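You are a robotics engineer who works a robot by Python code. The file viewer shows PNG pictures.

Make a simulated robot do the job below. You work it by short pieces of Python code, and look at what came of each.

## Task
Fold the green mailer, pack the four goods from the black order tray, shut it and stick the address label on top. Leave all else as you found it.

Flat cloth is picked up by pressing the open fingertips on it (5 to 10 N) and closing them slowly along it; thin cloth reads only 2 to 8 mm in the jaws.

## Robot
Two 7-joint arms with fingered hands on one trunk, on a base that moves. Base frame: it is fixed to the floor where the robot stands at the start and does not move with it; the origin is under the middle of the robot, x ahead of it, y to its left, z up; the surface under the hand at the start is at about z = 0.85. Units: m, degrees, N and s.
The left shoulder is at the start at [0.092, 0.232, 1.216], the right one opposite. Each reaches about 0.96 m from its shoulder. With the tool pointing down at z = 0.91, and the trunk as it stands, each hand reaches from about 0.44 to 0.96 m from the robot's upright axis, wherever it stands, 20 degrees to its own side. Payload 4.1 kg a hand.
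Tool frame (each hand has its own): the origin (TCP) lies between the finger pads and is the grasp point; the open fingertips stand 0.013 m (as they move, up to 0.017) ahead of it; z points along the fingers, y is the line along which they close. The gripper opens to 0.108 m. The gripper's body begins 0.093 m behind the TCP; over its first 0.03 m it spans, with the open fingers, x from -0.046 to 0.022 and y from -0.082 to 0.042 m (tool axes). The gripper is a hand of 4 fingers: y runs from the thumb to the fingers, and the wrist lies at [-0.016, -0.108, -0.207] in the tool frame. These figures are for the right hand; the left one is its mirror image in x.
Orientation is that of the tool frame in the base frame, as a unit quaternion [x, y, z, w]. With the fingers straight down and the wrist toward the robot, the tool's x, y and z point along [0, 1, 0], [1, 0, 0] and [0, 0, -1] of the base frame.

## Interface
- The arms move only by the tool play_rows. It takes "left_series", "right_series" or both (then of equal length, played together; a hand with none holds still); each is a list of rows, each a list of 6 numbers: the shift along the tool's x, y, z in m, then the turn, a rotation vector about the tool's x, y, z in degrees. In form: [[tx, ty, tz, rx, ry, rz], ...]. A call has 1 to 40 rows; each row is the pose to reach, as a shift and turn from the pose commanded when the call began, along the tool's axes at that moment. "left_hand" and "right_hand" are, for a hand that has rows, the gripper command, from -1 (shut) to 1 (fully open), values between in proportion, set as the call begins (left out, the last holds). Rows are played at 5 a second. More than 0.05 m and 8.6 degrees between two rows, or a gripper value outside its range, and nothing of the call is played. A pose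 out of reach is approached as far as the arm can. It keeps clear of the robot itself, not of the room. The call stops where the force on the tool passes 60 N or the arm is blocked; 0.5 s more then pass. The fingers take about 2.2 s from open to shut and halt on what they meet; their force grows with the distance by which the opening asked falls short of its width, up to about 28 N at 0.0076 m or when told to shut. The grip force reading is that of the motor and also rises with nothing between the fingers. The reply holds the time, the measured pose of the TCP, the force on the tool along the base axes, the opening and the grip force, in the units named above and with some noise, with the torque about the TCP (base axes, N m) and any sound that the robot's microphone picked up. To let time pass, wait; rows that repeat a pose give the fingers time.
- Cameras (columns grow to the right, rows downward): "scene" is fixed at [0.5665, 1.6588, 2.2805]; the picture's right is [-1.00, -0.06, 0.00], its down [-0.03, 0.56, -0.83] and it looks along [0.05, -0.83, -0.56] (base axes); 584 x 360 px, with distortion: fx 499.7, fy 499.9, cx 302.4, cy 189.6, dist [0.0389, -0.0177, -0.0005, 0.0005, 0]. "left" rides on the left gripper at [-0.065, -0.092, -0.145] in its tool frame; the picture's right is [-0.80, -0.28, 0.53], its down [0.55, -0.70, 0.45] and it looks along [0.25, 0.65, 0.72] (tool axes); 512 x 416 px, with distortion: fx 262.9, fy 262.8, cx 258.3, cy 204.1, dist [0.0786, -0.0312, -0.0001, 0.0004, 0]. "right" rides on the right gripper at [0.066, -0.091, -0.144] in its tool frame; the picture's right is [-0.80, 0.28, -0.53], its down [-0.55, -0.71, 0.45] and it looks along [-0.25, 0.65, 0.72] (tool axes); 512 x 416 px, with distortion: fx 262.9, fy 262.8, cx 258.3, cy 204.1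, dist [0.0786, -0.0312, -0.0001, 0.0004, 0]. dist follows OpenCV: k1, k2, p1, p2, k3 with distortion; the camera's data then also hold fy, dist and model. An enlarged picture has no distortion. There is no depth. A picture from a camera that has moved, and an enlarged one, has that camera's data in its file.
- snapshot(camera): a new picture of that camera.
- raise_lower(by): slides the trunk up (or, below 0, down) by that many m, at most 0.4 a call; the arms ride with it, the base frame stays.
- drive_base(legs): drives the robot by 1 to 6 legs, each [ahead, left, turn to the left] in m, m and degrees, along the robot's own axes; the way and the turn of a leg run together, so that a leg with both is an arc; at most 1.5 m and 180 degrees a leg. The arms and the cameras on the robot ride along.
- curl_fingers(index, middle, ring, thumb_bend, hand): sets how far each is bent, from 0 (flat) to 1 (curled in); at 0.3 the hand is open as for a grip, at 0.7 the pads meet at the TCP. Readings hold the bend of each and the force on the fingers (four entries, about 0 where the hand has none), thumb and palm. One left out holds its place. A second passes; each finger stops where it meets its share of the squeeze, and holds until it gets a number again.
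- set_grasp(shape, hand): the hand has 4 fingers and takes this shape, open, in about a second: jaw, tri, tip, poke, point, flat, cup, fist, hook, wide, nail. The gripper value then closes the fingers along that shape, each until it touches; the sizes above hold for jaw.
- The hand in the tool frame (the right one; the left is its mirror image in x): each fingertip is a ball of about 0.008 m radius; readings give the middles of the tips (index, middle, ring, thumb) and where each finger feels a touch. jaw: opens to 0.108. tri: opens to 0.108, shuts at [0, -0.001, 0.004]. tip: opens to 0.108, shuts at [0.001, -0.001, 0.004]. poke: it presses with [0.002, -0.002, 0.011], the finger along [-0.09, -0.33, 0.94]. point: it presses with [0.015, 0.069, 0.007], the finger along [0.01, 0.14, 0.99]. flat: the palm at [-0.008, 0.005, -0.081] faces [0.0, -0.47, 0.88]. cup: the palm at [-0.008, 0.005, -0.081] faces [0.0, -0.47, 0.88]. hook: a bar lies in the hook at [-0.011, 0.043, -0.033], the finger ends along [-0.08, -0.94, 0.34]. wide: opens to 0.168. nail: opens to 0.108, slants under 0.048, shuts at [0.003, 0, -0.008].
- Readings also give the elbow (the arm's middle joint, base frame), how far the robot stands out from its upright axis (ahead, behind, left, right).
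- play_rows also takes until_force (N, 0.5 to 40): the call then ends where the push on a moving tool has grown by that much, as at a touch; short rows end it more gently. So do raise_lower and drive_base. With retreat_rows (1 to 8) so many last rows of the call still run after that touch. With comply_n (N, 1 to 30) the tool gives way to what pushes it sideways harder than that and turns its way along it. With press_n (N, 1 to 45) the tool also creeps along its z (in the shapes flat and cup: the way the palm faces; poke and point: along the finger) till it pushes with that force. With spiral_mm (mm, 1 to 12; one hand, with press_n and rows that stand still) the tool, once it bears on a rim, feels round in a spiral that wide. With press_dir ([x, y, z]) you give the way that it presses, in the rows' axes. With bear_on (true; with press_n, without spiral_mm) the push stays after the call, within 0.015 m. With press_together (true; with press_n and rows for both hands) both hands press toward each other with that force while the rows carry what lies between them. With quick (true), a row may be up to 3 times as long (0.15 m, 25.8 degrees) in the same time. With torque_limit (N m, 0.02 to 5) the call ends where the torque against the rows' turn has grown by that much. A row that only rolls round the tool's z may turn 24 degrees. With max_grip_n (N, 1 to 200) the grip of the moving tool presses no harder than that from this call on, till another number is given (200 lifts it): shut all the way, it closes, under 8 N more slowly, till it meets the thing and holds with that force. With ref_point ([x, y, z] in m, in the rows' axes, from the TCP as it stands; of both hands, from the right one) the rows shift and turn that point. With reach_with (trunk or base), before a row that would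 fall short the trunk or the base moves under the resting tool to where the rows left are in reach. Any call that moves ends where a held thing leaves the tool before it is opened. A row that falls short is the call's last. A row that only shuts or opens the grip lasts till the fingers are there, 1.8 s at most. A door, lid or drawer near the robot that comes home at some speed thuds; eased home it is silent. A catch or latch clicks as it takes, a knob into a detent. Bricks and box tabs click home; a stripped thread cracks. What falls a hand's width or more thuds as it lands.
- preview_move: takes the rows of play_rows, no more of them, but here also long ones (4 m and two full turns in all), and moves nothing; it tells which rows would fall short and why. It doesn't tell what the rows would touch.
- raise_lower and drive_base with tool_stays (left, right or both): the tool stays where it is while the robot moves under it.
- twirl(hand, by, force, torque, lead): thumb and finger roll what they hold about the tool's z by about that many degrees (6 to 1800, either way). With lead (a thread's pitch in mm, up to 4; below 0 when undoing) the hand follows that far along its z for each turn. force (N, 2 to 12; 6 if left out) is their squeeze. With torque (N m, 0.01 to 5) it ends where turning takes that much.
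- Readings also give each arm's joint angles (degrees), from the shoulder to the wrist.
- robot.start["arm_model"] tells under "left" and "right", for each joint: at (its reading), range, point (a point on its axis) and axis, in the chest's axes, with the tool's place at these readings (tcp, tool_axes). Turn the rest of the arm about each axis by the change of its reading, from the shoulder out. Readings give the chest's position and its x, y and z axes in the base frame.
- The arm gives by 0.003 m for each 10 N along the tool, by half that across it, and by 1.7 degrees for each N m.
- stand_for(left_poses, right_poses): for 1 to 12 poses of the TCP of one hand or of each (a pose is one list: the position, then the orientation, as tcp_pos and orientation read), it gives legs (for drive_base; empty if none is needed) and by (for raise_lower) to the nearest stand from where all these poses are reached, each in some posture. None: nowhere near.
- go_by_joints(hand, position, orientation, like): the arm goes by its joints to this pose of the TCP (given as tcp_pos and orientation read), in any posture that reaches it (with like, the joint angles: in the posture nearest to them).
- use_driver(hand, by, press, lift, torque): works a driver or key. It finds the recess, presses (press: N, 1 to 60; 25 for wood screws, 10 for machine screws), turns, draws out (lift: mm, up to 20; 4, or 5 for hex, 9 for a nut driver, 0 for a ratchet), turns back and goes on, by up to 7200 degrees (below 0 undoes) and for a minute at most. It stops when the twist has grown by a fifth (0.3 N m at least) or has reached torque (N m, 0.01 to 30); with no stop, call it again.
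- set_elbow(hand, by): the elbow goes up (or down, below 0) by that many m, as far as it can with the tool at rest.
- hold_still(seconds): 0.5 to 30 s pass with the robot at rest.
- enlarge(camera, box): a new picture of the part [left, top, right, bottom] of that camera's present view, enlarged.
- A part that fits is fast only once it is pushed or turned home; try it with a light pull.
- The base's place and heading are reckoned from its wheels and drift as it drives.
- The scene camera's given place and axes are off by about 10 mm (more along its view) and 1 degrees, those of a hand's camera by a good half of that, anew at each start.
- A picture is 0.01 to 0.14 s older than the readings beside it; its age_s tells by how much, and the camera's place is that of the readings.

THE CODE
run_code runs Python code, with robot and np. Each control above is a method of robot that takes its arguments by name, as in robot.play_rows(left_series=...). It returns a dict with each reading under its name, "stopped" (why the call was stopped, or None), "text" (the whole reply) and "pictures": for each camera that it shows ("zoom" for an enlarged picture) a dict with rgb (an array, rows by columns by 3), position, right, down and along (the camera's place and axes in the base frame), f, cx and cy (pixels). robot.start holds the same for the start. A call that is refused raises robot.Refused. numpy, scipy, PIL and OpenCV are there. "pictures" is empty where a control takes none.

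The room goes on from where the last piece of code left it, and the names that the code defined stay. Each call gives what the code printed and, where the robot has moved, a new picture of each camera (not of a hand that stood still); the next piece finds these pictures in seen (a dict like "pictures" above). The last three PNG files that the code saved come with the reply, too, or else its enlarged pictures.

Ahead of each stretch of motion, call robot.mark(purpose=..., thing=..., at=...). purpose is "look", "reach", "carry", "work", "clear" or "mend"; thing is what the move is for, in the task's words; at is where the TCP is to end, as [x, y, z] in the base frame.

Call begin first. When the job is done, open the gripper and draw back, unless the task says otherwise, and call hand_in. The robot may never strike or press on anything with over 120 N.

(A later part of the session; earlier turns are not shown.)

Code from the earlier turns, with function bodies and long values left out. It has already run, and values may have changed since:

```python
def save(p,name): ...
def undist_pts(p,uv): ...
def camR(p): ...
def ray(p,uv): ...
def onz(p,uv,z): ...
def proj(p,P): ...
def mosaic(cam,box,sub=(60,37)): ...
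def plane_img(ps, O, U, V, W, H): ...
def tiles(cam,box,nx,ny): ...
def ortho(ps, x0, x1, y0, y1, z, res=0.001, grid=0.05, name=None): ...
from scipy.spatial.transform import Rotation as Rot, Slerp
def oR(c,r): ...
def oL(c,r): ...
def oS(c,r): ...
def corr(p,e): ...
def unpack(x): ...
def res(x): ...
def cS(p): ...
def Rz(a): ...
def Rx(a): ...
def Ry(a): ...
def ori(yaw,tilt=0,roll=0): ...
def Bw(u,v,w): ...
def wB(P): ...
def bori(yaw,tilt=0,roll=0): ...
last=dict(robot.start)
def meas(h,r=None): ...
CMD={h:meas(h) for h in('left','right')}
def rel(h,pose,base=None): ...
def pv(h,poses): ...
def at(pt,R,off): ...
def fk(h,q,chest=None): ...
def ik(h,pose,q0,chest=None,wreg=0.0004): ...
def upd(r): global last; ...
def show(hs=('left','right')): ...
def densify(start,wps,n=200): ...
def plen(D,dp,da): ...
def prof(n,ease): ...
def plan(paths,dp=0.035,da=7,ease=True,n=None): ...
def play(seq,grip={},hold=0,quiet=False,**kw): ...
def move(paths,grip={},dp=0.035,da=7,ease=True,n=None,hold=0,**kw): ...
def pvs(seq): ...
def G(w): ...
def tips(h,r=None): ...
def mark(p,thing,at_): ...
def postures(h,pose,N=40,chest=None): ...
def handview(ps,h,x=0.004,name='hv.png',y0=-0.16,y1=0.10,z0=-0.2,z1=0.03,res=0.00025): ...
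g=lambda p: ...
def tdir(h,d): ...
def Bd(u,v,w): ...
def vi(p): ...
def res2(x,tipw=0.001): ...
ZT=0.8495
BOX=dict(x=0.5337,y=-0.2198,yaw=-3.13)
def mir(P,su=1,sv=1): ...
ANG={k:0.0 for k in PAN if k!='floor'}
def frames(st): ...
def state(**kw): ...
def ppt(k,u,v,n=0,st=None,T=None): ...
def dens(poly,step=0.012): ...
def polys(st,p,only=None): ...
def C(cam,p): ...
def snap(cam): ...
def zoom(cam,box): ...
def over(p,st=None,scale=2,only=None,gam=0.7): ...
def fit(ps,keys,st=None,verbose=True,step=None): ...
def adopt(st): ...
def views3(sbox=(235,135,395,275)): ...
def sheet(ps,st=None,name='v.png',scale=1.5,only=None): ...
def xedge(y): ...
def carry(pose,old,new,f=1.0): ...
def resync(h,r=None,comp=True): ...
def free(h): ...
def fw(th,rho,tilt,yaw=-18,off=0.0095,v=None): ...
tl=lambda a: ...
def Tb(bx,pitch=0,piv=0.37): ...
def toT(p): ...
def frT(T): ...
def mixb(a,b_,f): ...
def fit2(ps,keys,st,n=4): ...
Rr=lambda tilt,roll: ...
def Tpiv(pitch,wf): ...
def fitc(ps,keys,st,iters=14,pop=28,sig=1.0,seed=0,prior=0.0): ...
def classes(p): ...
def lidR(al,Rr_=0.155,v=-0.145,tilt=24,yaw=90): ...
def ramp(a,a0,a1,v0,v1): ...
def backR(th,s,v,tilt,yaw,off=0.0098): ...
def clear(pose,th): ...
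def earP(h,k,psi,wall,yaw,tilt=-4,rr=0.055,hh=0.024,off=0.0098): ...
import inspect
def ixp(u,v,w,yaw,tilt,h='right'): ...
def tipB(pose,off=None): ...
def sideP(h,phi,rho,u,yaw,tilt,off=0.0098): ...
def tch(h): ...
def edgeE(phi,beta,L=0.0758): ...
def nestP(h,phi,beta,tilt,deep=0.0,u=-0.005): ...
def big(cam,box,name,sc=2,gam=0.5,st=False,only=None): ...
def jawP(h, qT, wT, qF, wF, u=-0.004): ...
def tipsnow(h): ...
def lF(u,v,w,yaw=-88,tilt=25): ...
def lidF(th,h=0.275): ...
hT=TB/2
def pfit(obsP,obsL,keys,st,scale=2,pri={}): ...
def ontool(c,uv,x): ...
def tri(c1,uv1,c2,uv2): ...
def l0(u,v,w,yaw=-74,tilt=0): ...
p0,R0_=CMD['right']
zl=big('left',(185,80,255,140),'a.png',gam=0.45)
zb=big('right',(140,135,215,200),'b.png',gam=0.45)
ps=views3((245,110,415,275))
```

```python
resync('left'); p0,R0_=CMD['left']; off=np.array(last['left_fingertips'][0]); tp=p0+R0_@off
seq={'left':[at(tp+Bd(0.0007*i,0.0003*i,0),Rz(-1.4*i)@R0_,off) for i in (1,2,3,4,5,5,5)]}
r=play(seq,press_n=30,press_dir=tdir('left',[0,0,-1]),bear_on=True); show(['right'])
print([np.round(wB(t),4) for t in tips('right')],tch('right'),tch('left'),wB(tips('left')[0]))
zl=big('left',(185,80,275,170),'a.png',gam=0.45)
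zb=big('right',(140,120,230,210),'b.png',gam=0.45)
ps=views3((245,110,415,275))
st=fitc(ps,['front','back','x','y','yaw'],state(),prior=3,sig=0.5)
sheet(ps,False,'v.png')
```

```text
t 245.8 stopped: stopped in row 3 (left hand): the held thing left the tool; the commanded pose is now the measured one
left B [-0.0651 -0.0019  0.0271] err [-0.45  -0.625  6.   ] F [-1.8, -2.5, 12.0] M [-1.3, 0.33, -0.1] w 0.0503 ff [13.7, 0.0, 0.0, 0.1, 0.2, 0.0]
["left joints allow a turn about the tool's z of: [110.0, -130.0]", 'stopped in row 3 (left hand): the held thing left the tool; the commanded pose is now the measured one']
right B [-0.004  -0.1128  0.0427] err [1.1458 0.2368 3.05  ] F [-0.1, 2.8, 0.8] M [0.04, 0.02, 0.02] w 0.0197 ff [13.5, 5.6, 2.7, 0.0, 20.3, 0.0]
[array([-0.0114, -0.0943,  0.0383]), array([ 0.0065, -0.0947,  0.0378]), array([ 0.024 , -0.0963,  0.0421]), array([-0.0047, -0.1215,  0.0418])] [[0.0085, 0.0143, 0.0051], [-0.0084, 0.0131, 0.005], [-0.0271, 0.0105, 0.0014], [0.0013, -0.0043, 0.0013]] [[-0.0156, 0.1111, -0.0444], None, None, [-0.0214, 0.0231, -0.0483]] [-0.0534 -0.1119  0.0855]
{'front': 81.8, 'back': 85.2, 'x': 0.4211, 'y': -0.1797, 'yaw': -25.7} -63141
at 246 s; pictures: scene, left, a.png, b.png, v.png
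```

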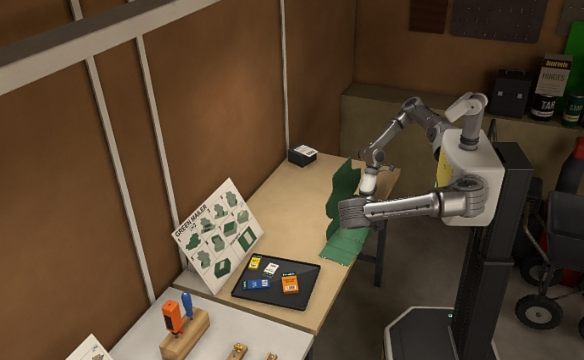

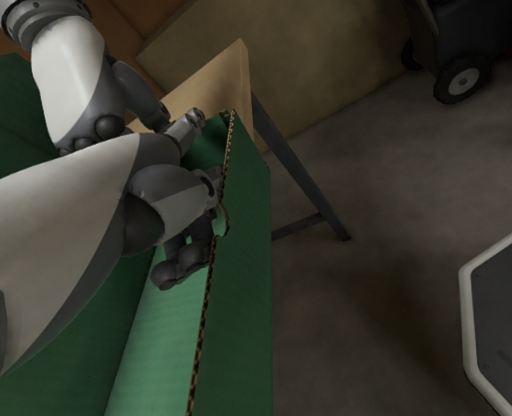

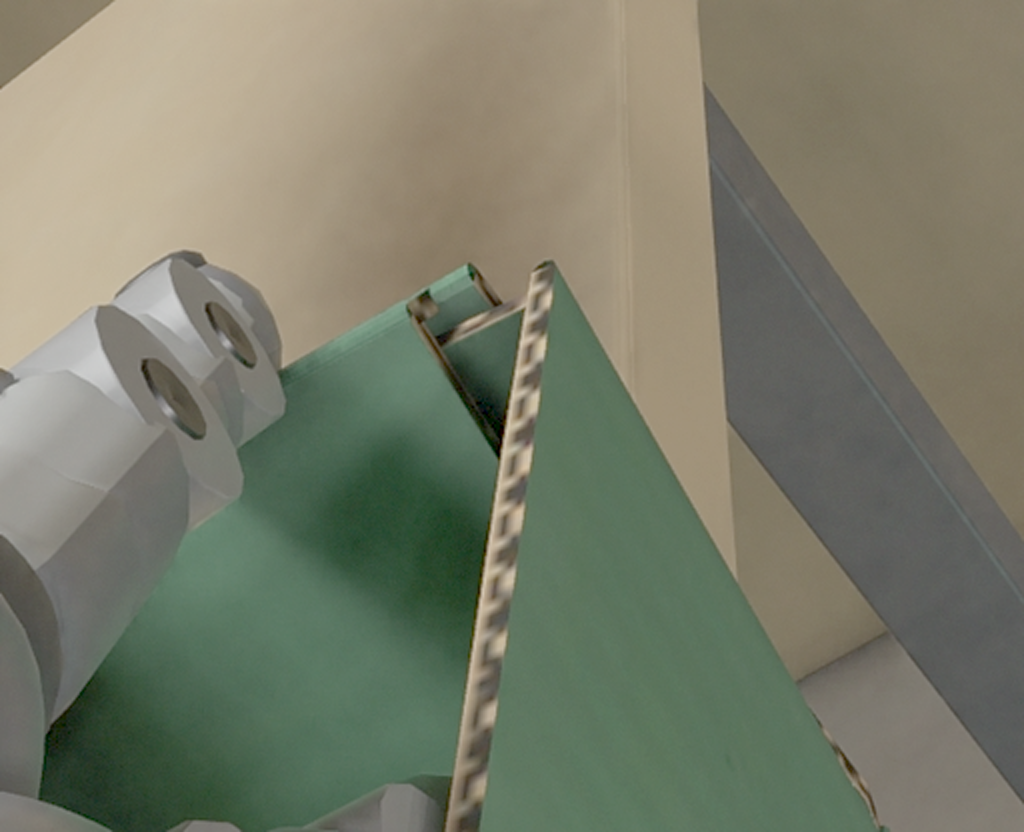

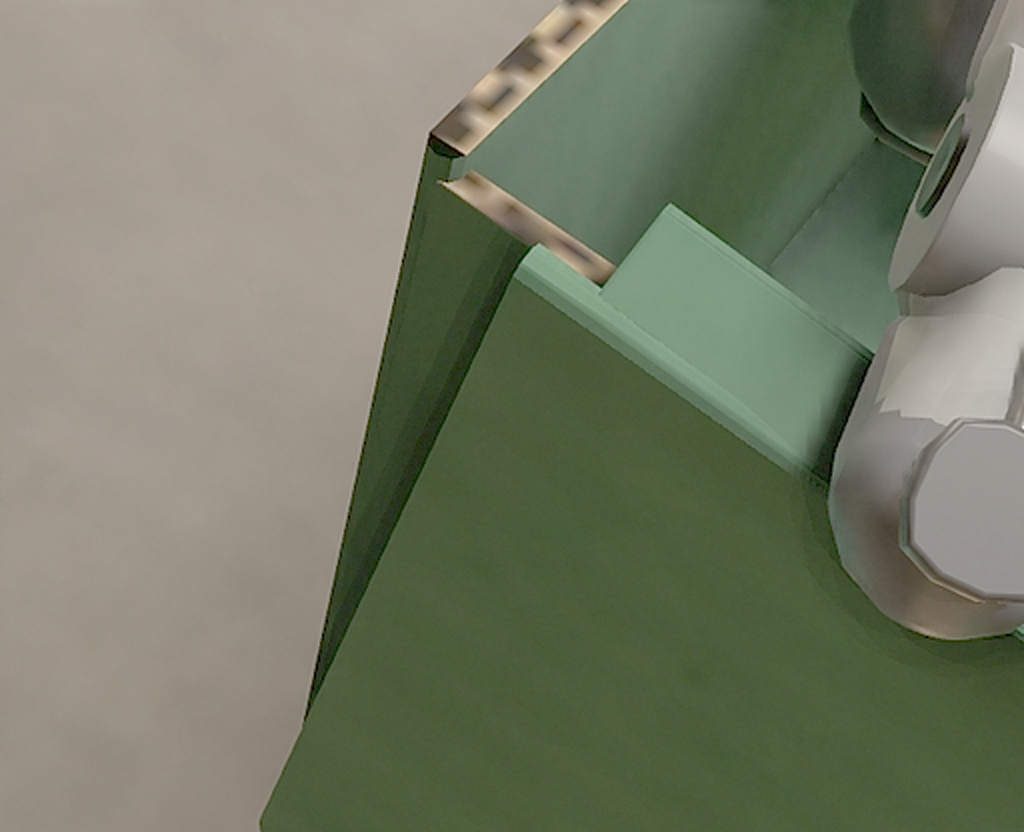

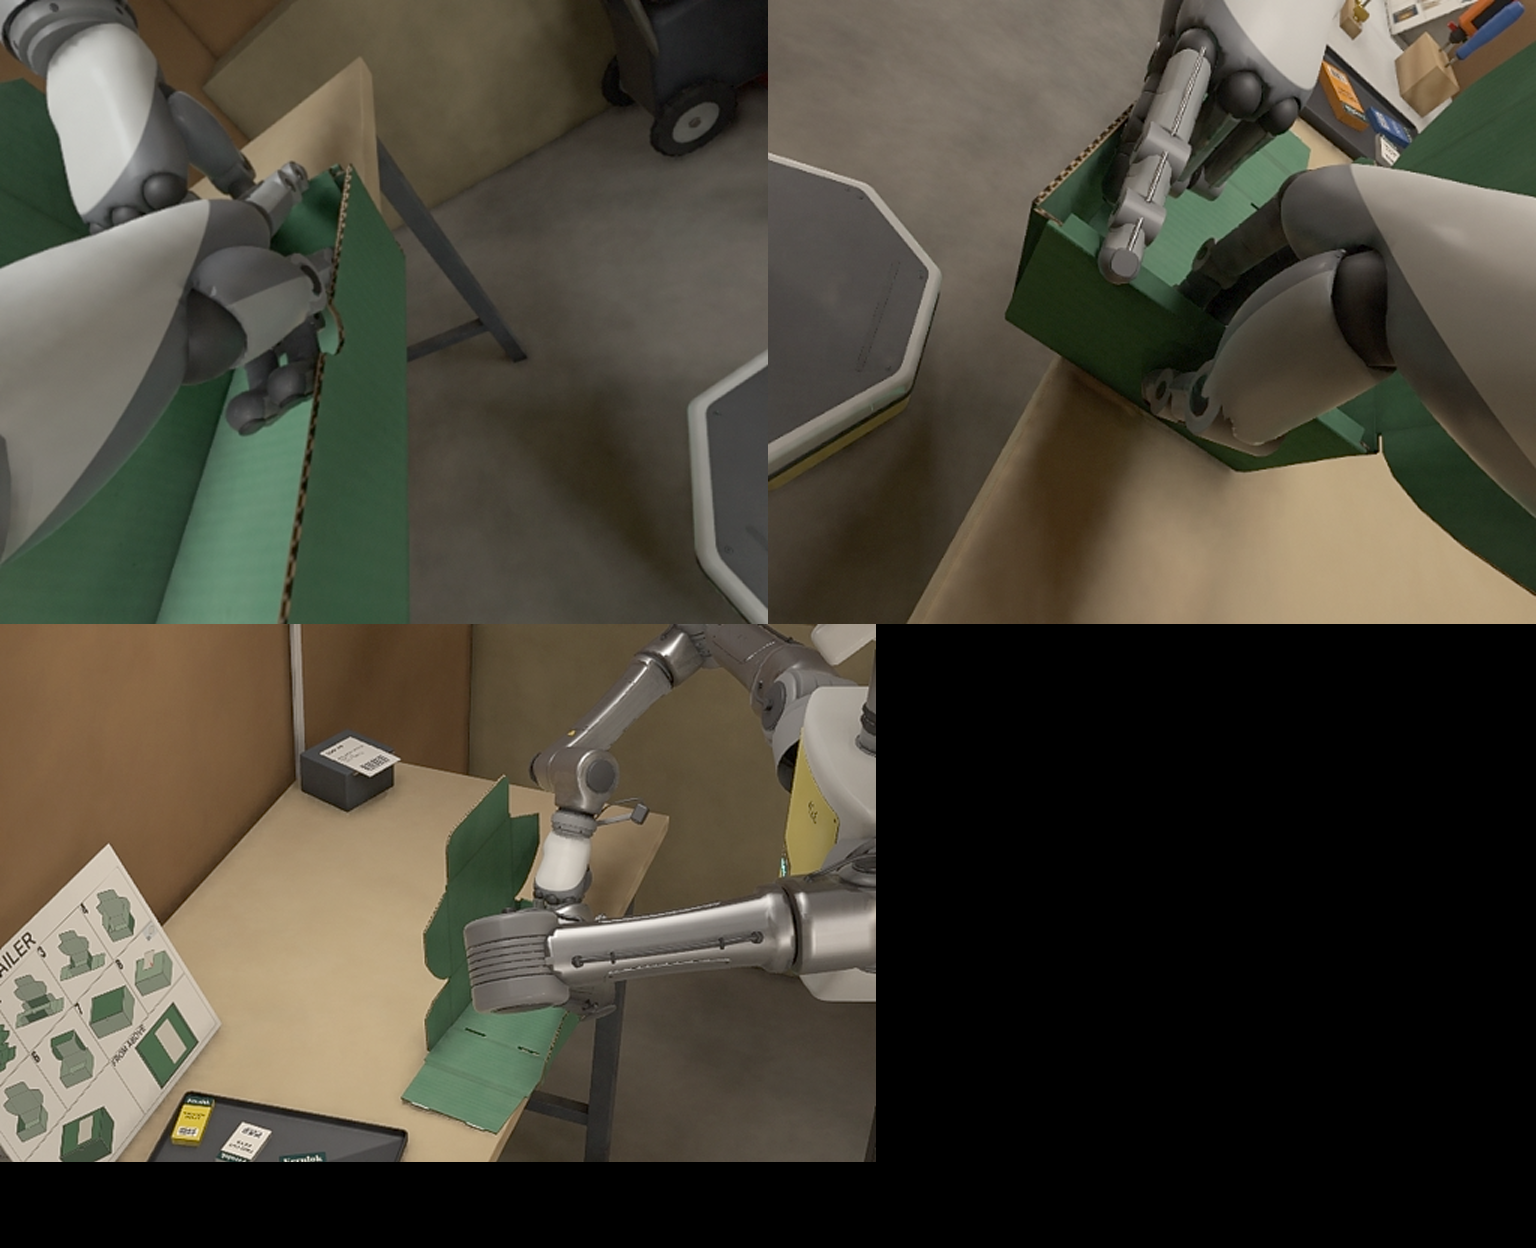

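```python
adopt(st); ANG.update(front=83.5,back=83.5,spR=72,inR=99,outR=89.5)
resync('right'); p0,R0_=CMD['right']; p0=meas('right')[0]+np.array([0,0,-0.002])
OLD=dict(BOX); Tb0=Tb() if not inspect.signature(Tb).parameters else None
def TB_(b): T=np.eye(4); T[:3,:3]=Rz(b['yaw']); T[:3,3]=[b['x'],b['y'],ZT]; return T
NEW=dict(x=0.4295,y=-0.1985,yaw=-13.0)
print('edge dist',(NEW['x']-xedge(NEW['y']))*0.939)
PR=frT(TB_(NEW)@np.linalg.inv(TB_(OLD))@toT((p0,R0_)))
print(p0,PR[0],'right yaw rel',np.degrees(np.arctan2(R0_[1,1],R0_[0,1]))-OLD['yaw'])
resync('left'); pl,Rl=CMD['left']
Lup=(pl+np.array([0,0,0.045]),Rl)
BOX.update(NEW)
Lhov=ixp(-0.046,-0.122,0.112,-92,21,'left')
print(pvs({'left':plan({'left':[Lup,Lhov]},n=10)['left'],'right':plan({'right':[PR]},n=10)['right']}))
BOX.update(OLD)
```

```text
edge dist 0.06814839450000001
[ 0.3675 -0.2814  0.8902] [ 0.3996 -0.3095  0.8902] right yaw rel 93.58134642060713
['every row is in reach']
at 246 s; pictures: scene
```

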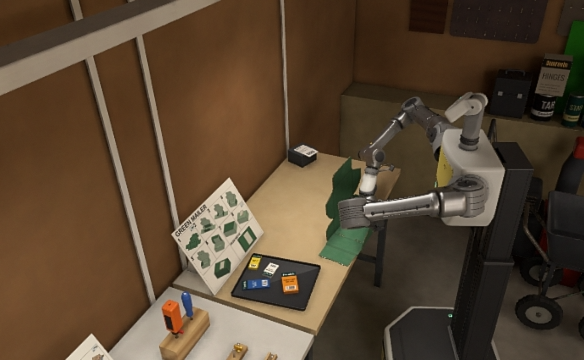

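```python
def inbox(pose,b): return frT(np.linalg.inv(TB_(b))@toT(pose))
def frombox(pose,b): return frT(TB_(b)@toT(pose))
def lerpP(a,b,t): return (a[0]+(b[0]-a[0])*t,a[1]@Rot.from_rotvec(Rot.from_matrix(a[1].T@b[1]).as_rotvec()*t).as_matrix())
def lerpB(a,b,t): return {k:a[k]+(b[k]-a[k])*t for k in a}
l_a=inbox(CMD['left'],OLD); l_b=(l_a[0]+np.array([0.006,0,0.03]),l_a[1])
BOX.update(NEW); l_c=inbox(ixp(-0.046,-0.118,0.110,-92,21,'left'),NEW); r_b=inbox((Bw(-0.0045,-0.113,0.0405),bori(90.5,-2)),NEW); BOX.update(OLD)
r_a=inbox(CMD['right'],OLD); print(l_a[0],l_c[0],r_a[0],r_b[0])
seq={'left':[frombox(lerpP(l_a,l_b,t),OLD) for t in (0.35,0.75,1)],'right':[CMD['right']]*3}
for t in prof(8,True):
    b=lerpB(OLD,NEW,t); L=lerpP(l_b,l_c,t); L=(L[0]+np.array([0.006,0,0.008])*np.sin(np.pi*t),L[1])
    seq['left'].append(frombox(L,b)); seq['right'].append(frombox(lerpP(r_a,r_b,t),b))
print(pvs(seq))
mark('mend','mailer',seq['right'][-1][0])
r=play(seq,hold=1)
if not r['stopped']: BOX.update(NEW); free('left')
show(); print(tch('left'),tch('right'),wB(tips('left')[0]))
ps=views3((245,110,415,275))
st=fitc(ps,['front','back','x','y','yaw'],state(),prior=2,sig=0.8)
sheet(ps,st,'v.png')
```

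```text
[-0.0722 -0.0075  0.0211] [-0.0307 -0.0322  0.0541] [-0.0038 -0.1155  0.0423] [-0.0045 -0.113   0.0405]
['every row is in reach']
t 246.7 stopped: stopped in row 3 (left hand): the held thing left the tool; the commanded pose is now the measured one
left B [-0.0706 -0.0088  0.0413] err [-0.3  -0.7   2.95] F [-1.2, -2.8, 5.9] M [-0.51, 0.12, -0.03] w 0.0427 ff [6.6, 0.1, 0.0, 0.1, 0.0, 0.0]
right B [-0.0027 -0.1147  0.0433] err [ 0.225  0.475 -0.2  ] F [0.9, 1.9, -0.4] M [0.07, -0.03, -0.16] w 0.0184 ff [15.3, 5.2, 2.0, 0.0, 21.4, 0.0]
["left joints allow a turn about the tool's z of: [110.0, -130.0]", "right joints allow a turn about the tool's z of: [10.0, -260.0]", 'stopped in row 3 (left hand): the held thing left the tool; the commanded pose is now the measured one']
left B [-0.0706 -0.0088  0.0413] err [-0.3  -0.7   2.95] F [-1.2, -2.8, 5.9] M [-0.51, 0.12, -0.03] w 0.0427 ff [6.6, 0.1, 0.0, 0.1, 0.0, 0.0]
right B [-0.0027 -0.1147  0.0433] err [ 0.225  0.475 -0.2  ] F [0.9, 1.9, -0.4] M [0.07, -0.03, -0.16] w 0.0184 ff [15.3, 5.2, 2.0, 0.0, 21.4, 0.0]
[[-0.0131, 0.108, -0.0311], None, None, None] [[0.0081, 0.0138, 0.0043], [-0.0093, 0.0119, 0.005], [-0.0259, 0.0089, 0.001], [0.0012, -0.0033, 0.0003]] [-0.0514 -0.115   0.0884]
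{'front': 82.6, 'back': 84.3, 'x': 0.4258, 'y': -0.1816, 'yaw': -28.6} -67719
at 247 s; pictures: scene, left, v.png
```

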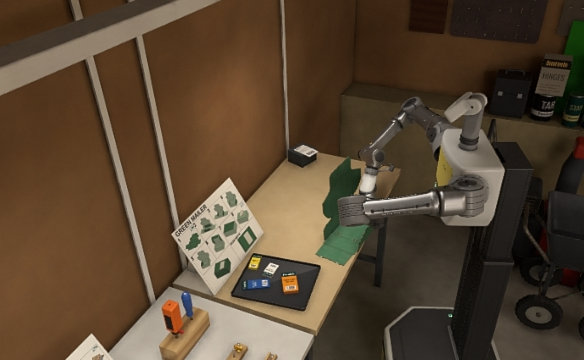

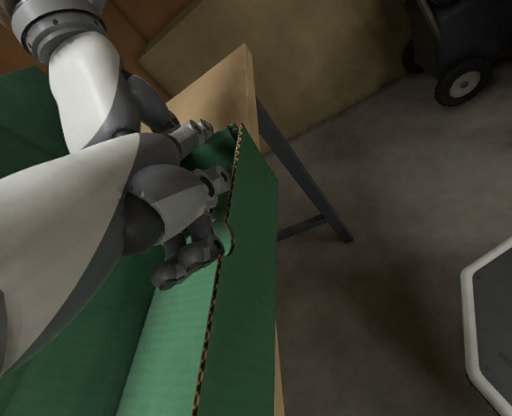

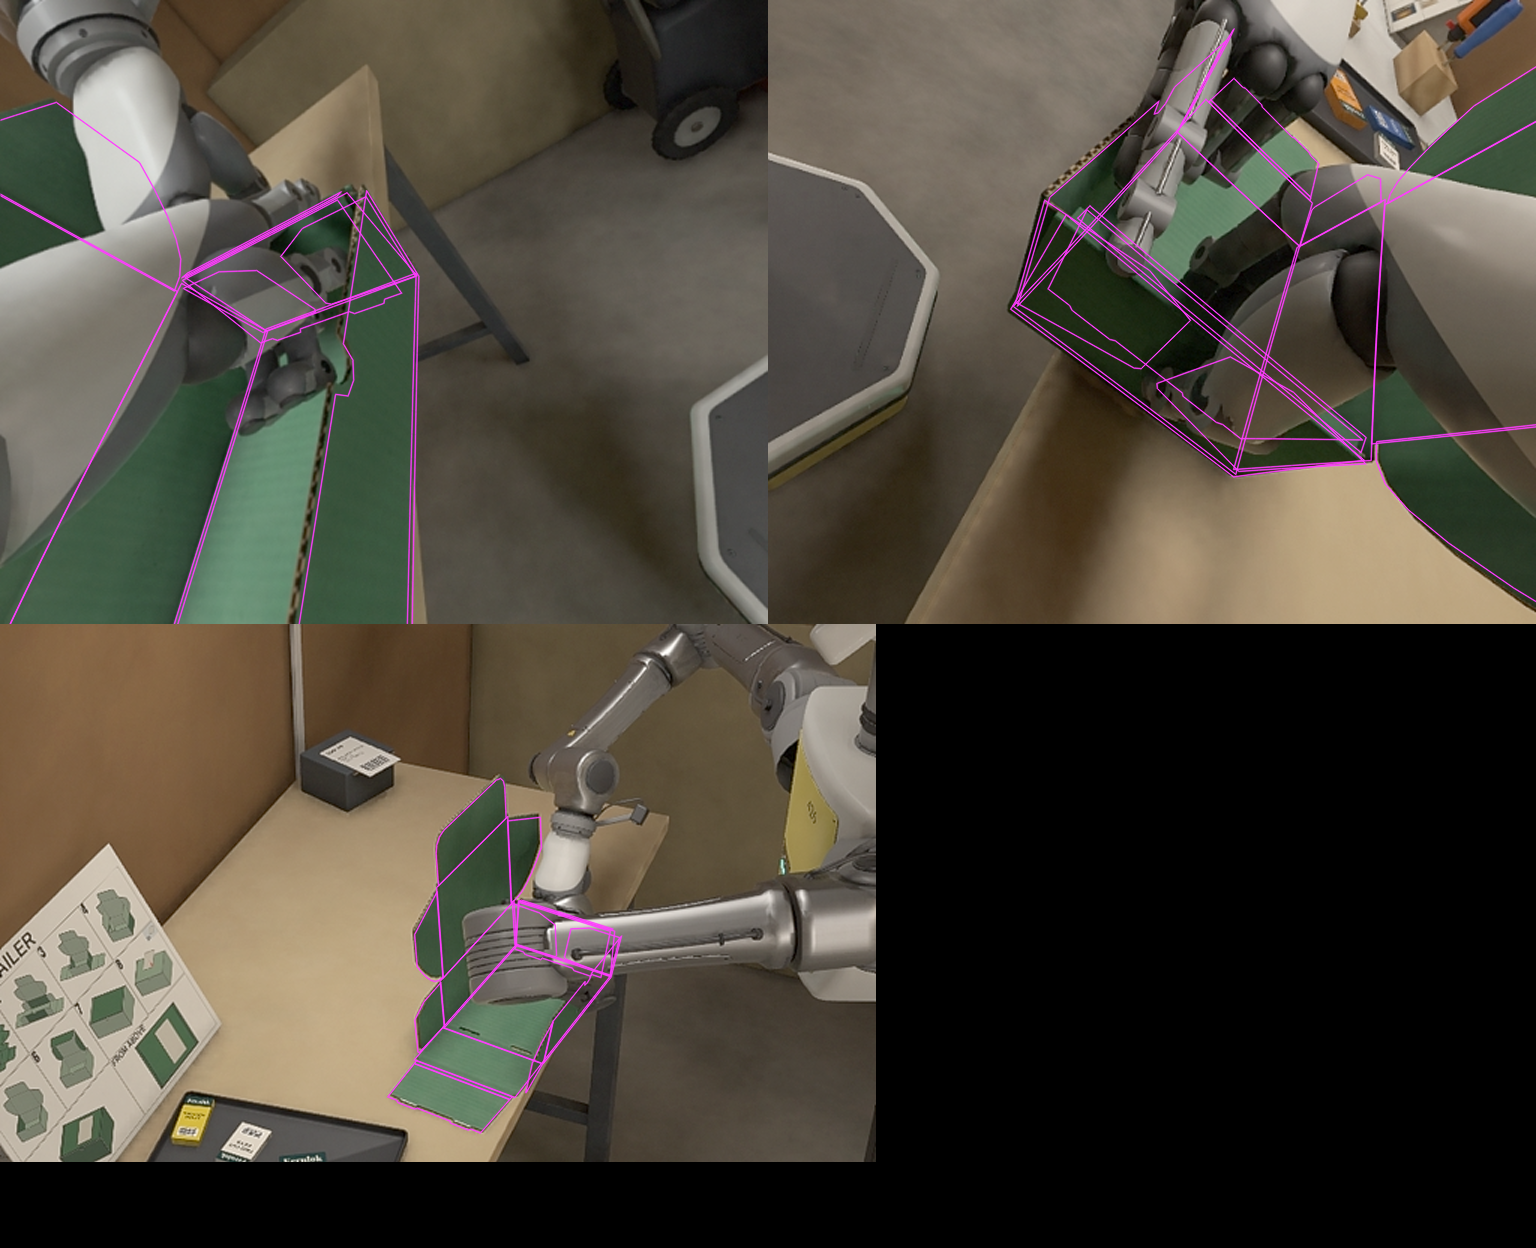

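```python
adopt(st); resync('left'); pl,Rl=CMD['left']
r=move({'left':[(pl+Bd(0.002,-0.006,0.010),Rl),(pl+Bd(0.004,-0.007,0.032),Rl)]},dp=0.012); free('left')
show(); print(tch('left'),tch('right'),wB(tips('left')[0]))
ps=views3((245,110,415,275))
st=fitc(ps,['front','back','x','y','yaw'],state(),prior=2,sig=1.0)
sheet(ps,st,'v.png')
```

```text
t 248.2 stopped: None
left B [-0.0704 -0.0194  0.0672] err [ 0.5447 -0.5392 -3.15  ] F [-0.6, -0.9, 0.2] M [-0.01, 0.0, 0.03] w 0.0358 ff [0.0, 0.1, 0.0, 0.0, 0.1, 0.0]
["left joints allow a turn about the tool's z of: [110.0, -130.0]"]
left book reset
left B [-0.0704 -0.0194  0.0672] err [0. 0. 0.] F [-0.6, -0.9, 0.2] M [-0.01, 0.0, 0.03] w 0.0358 ff [0.0, 0.1, 0.0, 0.0, 0.1, 0.0]
right B [-0.0016 -0.1152  0.0431] err [ 0.525  0.375 -0.4  ] F [0.6, 0.0, -0.6] M [0.03, 0.0, -0.04] w 0.0184 ff [12.9, 4.5, 2.0, 0.1, 20.3, 0.0]
None [[0.0087, 0.0134, 0.0043], [-0.0085, 0.0115, 0.0046], [-0.0263, 0.0081, 0.0009], [0.001, -0.0037, 0.0007]] [-0.0468 -0.1185  0.1029]
{'front': 84.3, 'back': 83.2, 'x': 0.422, 'y': -0.1817, 'yaw': -27.4} -73229
at 248 s; pictures: scene, left, v.png
```

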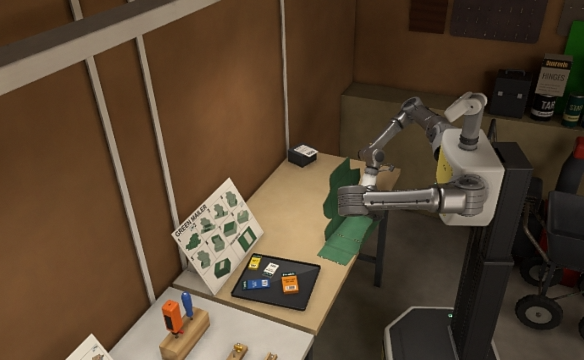

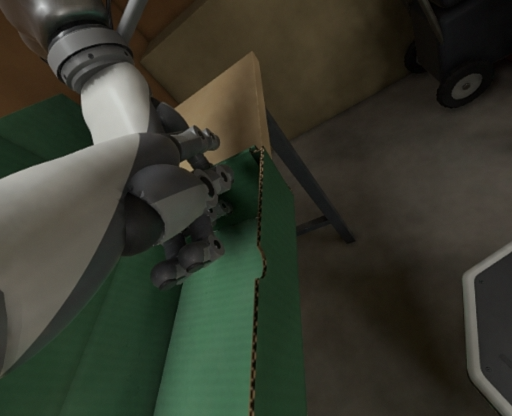

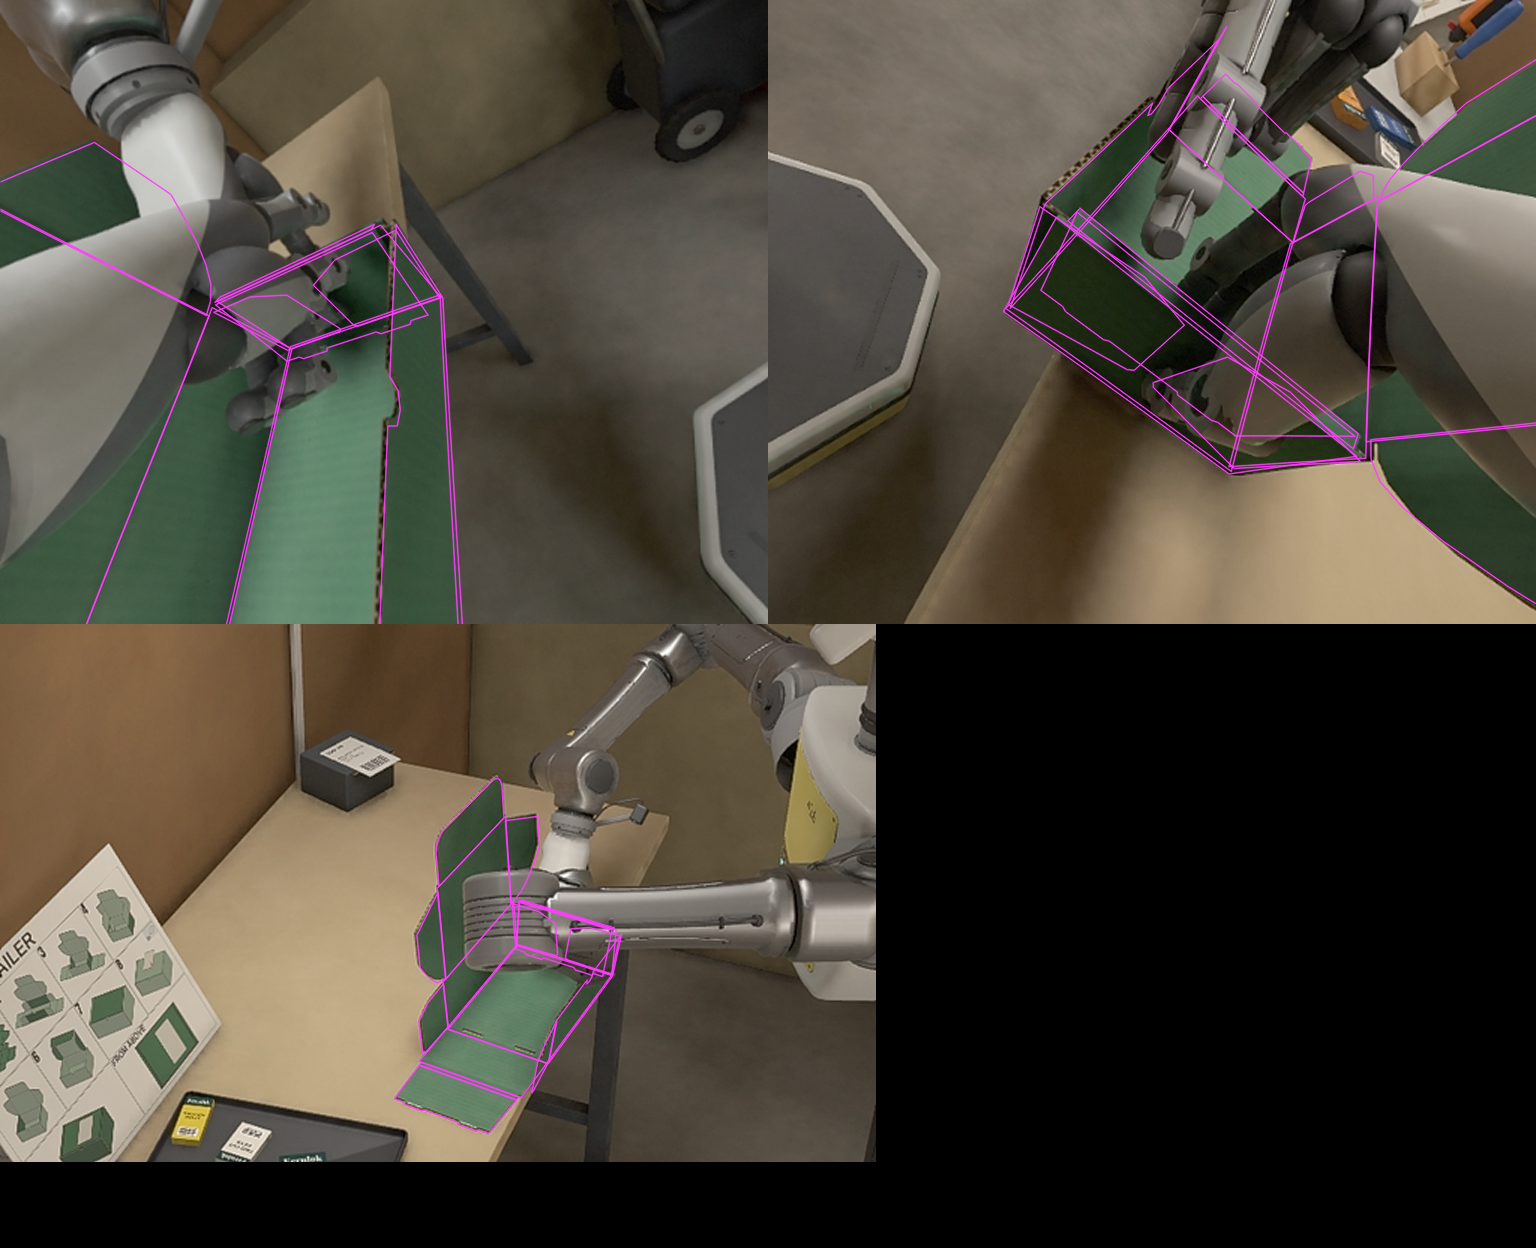

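```python
adopt(st); OLD=dict(BOX)
l_a=inbox(CMD['left'],OLD); r_a=inbox(CMD['right'],OLD); r_a=(np.array([r_a[0][0],r_a[0][1],0.0425]),r_a[1])
BOX.update(NEW); l_c=inbox(ixp(-0.046,-0.118,0.135,-92,19,'left'),NEW); BOX.update(OLD)
seq={'left':[],'right':[]}
for t in prof(9,True):
    b=lerpB(OLD,NEW,t); L=lerpP(l_a,l_c,t); L=(L[0]+np.array([0.0,0,0.012])*np.sin(np.pi*t),L[1])
    seq['left'].append(frombox(L,b)); seq['right'].append(frombox(r_a,b))
print(pvs(seq))
r=play(seq,hold=1)
if not r['stopped']: BOX.update(NEW); free('left')
show(); print(tch('left'),tch('right'),wB(tips('left')[0]))
ps=views3((245,110,415,275))
st=fitc(ps,['front','back','x','y','yaw'],state(),prior=1,sig=1.5)
sheet(ps,st,'v.png')
```

```text
['every row is in reach']
t 250.7 stopped: None
left B [-0.0074 -0.0487  0.0826] err [ 0.1605 -0.4684  0.4917] F [0.4, -0.4, -0.4] M [-0.01, -0.01, -0.03] w 0.0358 ff [0.0, 0.1, 0.0, 0.0, 0.0, 0.0]
right B [ 0.0436 -0.1227  0.0426] err [ 1.5002 -1.5691  0.1   ] F [-0.2, -0.4, 0.4] M [0.02, -0.08, -0.02] w 0.0169 ff [12.0, 4.7, 3.4, 0.0, 21.1, 0.0]
["left joints allow a turn about the tool's z of: [130.0, -150.0]", "right joints allow a turn about the tool's z of: [30.0, -140.0]"]
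left B [-0.0304 -0.0307  0.0826] err [ 0.1605 -0.4684  0.4917] F [0.4, -0.4, -0.4] M [-0.01, -0.01, -0.03] w 0.0358 ff [0.0, 0.1, 0.0, 0.0, 0.0, 0.0]
right B [ 0.0007 -0.115   0.0426] err [ 1.5002 -1.5691  0.1   ] F [-0.2, -0.4, 0.4] M [0.02, -0.08, -0.02] w 0.0169 ff [12.0, 4.7, 3.4, 0.0, 21.1, 0.0]
None [[0.0102, 0.0112, 0.0041], [-0.0089, 0.0095, 0.0042], [-0.0264, 0.0087, 0.0014], [0.0002, -0.0042, 0.0015]] [-0.0461 -0.1214  0.139 ]
{'front': 85.3, 'back': 82.7, 'x': 0.4193, 'y': -0.1983, 'yaw': -8.5} -82390
at 251 s; pictures: scene, right, left, v.png
```

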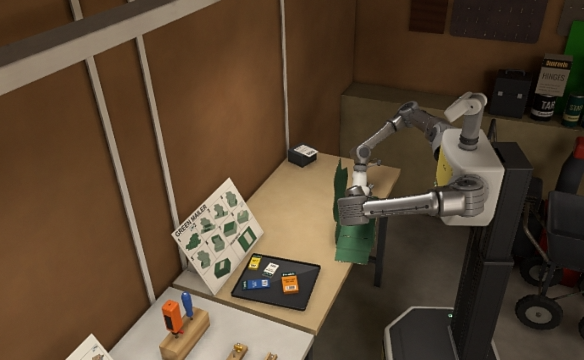

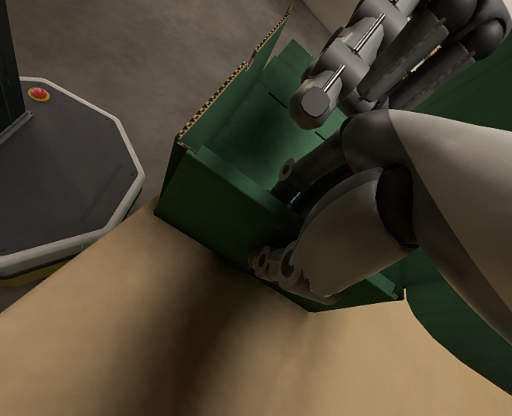

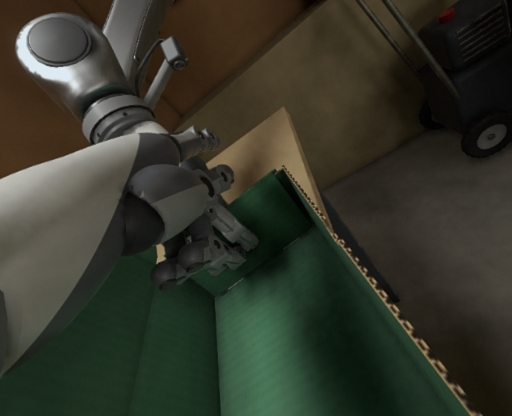

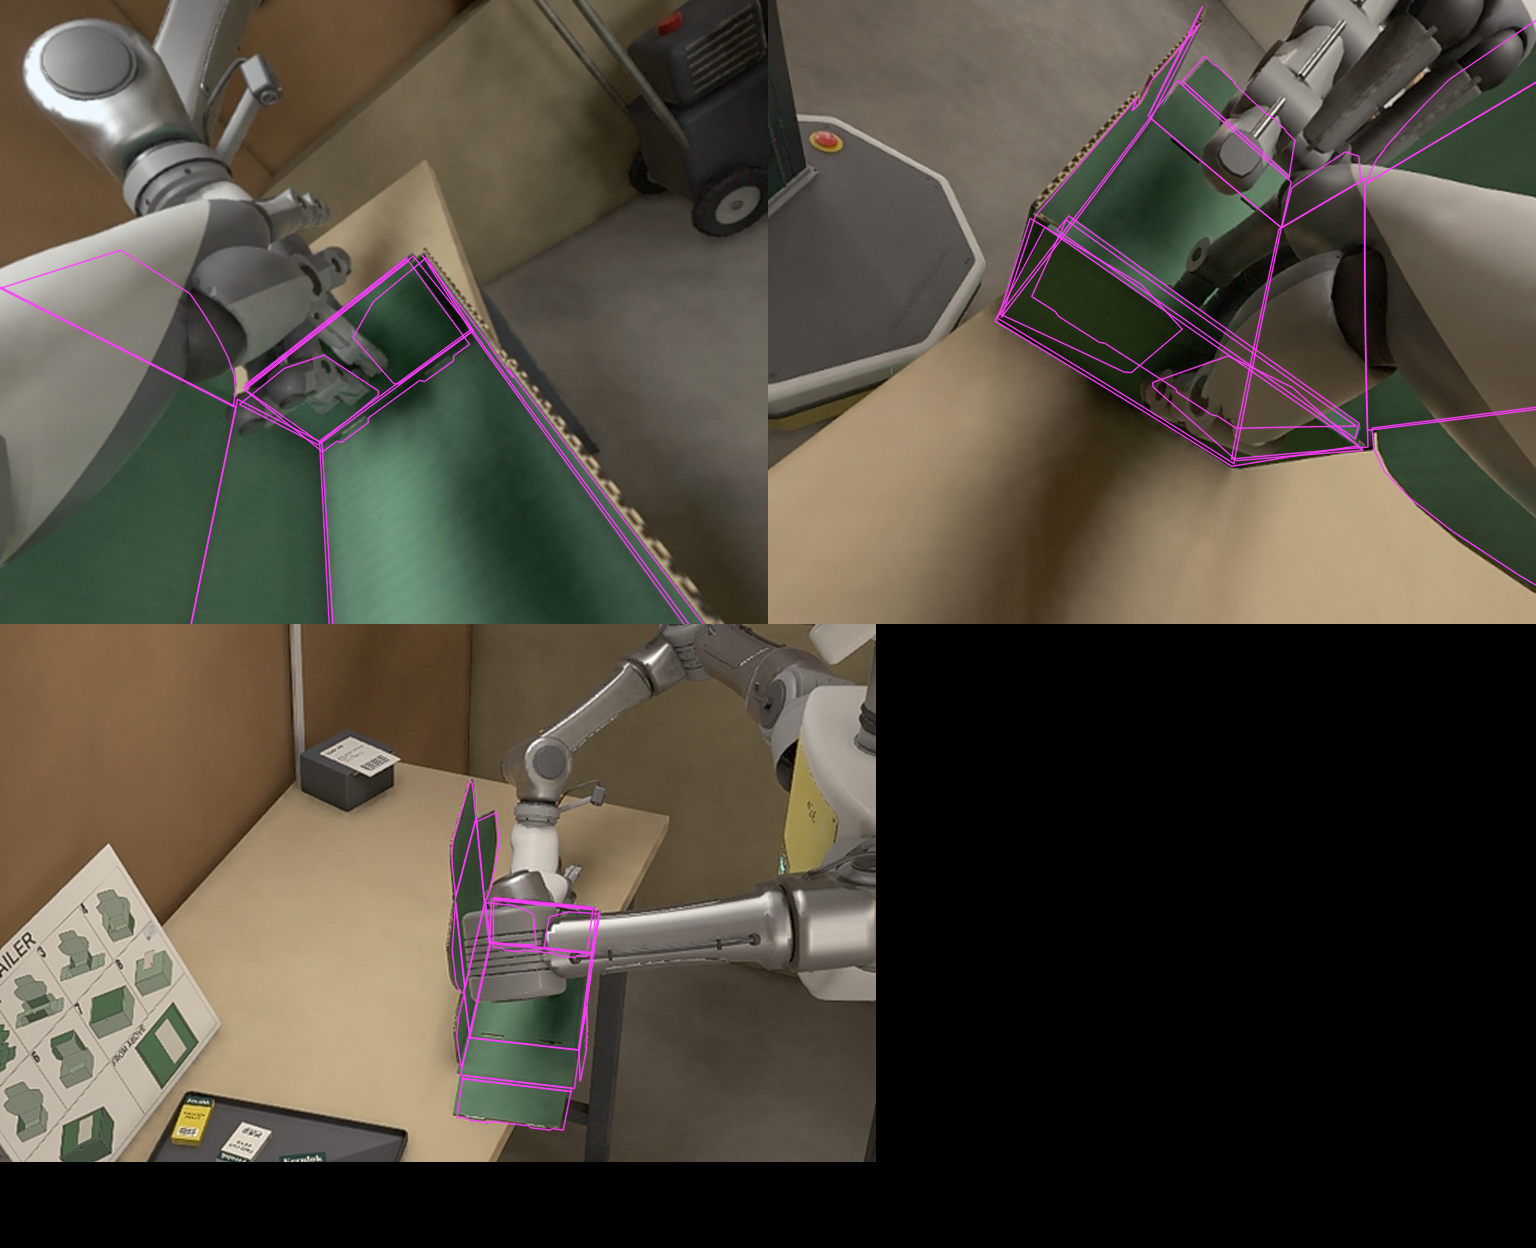

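```python
adopt(st)
za=big('left',(205,160,325,300),'a.png',gam=0.45)
zb=big('right',(150,115,240,205),'b.png',gam=0.45)
print(last['right_fingertips'],last['text'][-300:])
```

```text
[[0.0101, 0.0146, 0.0032], [-0.0093, 0.0162, 0.0026], [-0.0268, 0.014, 0.0], [0.0005, -0.0101, 0.0013]] llow a turn about the tool's z of: [30.0, -140.0]
trunk travel left (down, up): [-0.782, 0.158]
robot x, y, heading: [-0.0019, -0.0008, -0.2]
stands out: [0.543, 0.289, 0.317, 0.682]
chest position: [0.0026, -0.0024, 1.2748]
chest axes: [[1.0, 0.0, -0.0034], [0.0, 1.0, 0.002], [0.0034, -0.002, 1.0]]
at 251 s; pictures: a.png, b.png
```

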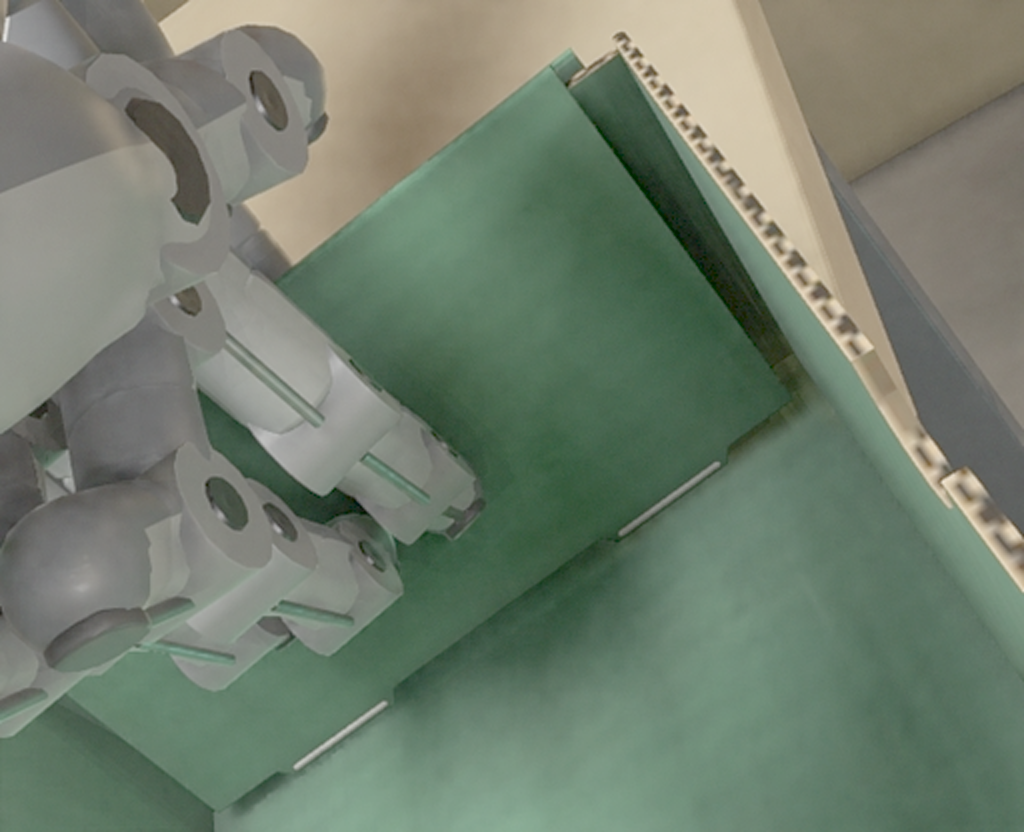

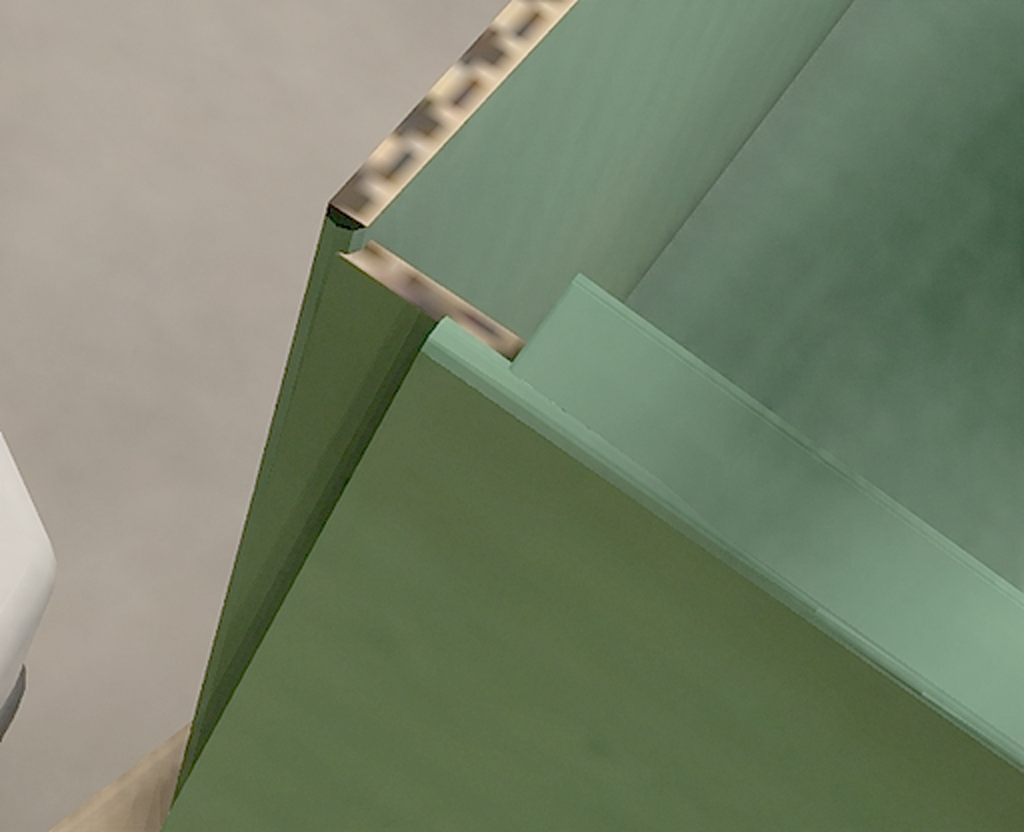

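```python
obsP=[(za,(792,398),'inR',(-0.0683,-0.2753,-hT)),(za,(218,810),'inR',(0.0683,-0.2753,-hT)),(za,(618,541),'inR',(-0.0265,-0.2785,-hT)),(za,(726,464),'inR',(-0.052,-0.2785,-hT)),
(za,(293,773),'inR',(0.052,-0.2785,-hT)),(za,(393,702),'inR',(0.0265,-0.2785,-hT)),(za,(560,76),'inR',(-0.0715,-0.1995,-hT)),
(za,(620,38),'front',(-0.1526,-0.1108,0)),(za,(572,55),'outR',(-0.0755,-0.1928,0)),(za,(793,357),'feR',(-0.0785,-0.111,hT))]
obsL=[(za,(1020,678),'floor',((-0.0742,-0.1,hT),(-0.0742,0,hT))),(za,(835,418),'floor',((-0.0742,-0.1,hT),(-0.0742,0,hT))),(za,(214,830),'floor',((0.0742,-0.1,hT),(0.0742,0,hT))),(za,(1020,566),'front',((-0.1526,-0.11,0),(-0.1526,0,0)))]
for sp in (66,72,80):
    s2=pfit(obsP,obsL,['x','y','dz','yaw','pitch','roll','front','outR','inR'],state(spR=sp,inR=172-sp,feR=90),pri={'outR':2,'roll':1,'pitch':1,'dz':0.3})
    print('   gamma',s2['outR']+sp+s2['inR']-90,'tab',wB(ppt('inR',-0.04,-0.2785,0,s2))-wB(ppt('floor',-0.04,-0.1073,hT,s2)))
```

```text
{'x': 0.419, 'y': -0.2068, 'dz': 0.0008, 'yaw': -8.9564, 'pitch': -0.4557, 'roll': 2.142, 'front': 84.1598, 'outR': 91.6902, 'inR': 104.3057} [-4.  4. -1. -2. -3.  3. -1.  1. -1. -0.  1. -2. -5. -1.  0.  3.  2.  2.  5. -5. -1. -5. -1. -1.]
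   gamma 171.99591837297748 tab [0.0001 0.0137 0.0032]
{'x': 0.4191, 'y': -0.2063, 'dz': 0.0011, 'yaw': -8.9435, 'pitch': -0.4826, 'roll': 2.0693, 'front': 84.1723, 'outR': 91.1204, 'inR': 99.0253} [-4.  4. -0. -2. -3.  3. -0.  2. -1. -0.  1. -2. -4.  1. -0.  3.  0.  0.  5. -5. -1. -5.  1. -1.]
   gamma 172.14571038375254 tab [0.0001 0.013  0.0026]
{'x': 0.4192, 'y': -0.2056, 'dz': 0.0013, 'yaw': -8.9241, 'pitch': -0.5206, 'roll': 1.9509, 'front': 84.1918, 'outR': 90.3636, 'inR': 91.9335} [-3.  5.  1. -2. -3.  3. -0.  2.  0. -1.  2. -2. -2.  2. -0.  3. -2. -2.  5. -4. -1. -4.  3. -1.]
   gamma 172.29711174333767 tab [0.0001 0.0119 0.0017]
at 251 s; pictures: none, as the robot has not moved
```

```python
p_,R_=meas('right'); vo=wB(p_+R_@np.array([0,-0.0052,0.0015]))[1]; print('outer face v',vo)
d=Bd(0,vo+0.1143,0); BOX['x']+=d[0]; BOX['y']+=d[1]; print(BOX)
ANG.update(front=84,back=83.5,outR=90,spR=72,inR=100)
IXU=np.array([-0.0135,0.1038,-0.0261])
def l1(u,v,w,yaw=-91,tilt=14): return at(Bw(u,v,w),bori(yaw,tilt),IXU)
print(wB(tips('left')[0]))
path=[l1(-0.046,-0.109,0.11),l1(-0.046,-0.1075,0.094)]
mark('work','top of the right side wall',path[-1][0])
r=move({'left':path},dp=0.014); print(tch('left'),wB(tips('left')[0]))
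zb=big('right',(150,100,290,240),'b.png',gam=0.45)
zl=big('left',(180,100,300,200),'a.png',gam=0.45)
```

```text
outer face v -0.11863294339935737
{'x': np.float64(0.4186142243292754), 'y': np.float64(-0.20258301842130028), 'yaw': -8.52930452262976}
[-0.0452 -0.1118  0.139 ]
t 252.2 stopped: None
left B [-0.0323 -0.0137  0.045 ] err [-1.5213 -0.0933  1.4362] F [0.7, -0.3, 0.1] M [0.01, 0.01, 0.0] w 0.0358 ff [0.0, 0.0, 0.0, 0.0, 0.0, 0.0]
["left joints allow a turn about the tool's z of: [120.0, -150.0]"]
None [-0.0465 -0.1091  0.0932]
at 252 s; pictures: scene, left, b.png, a.png
```

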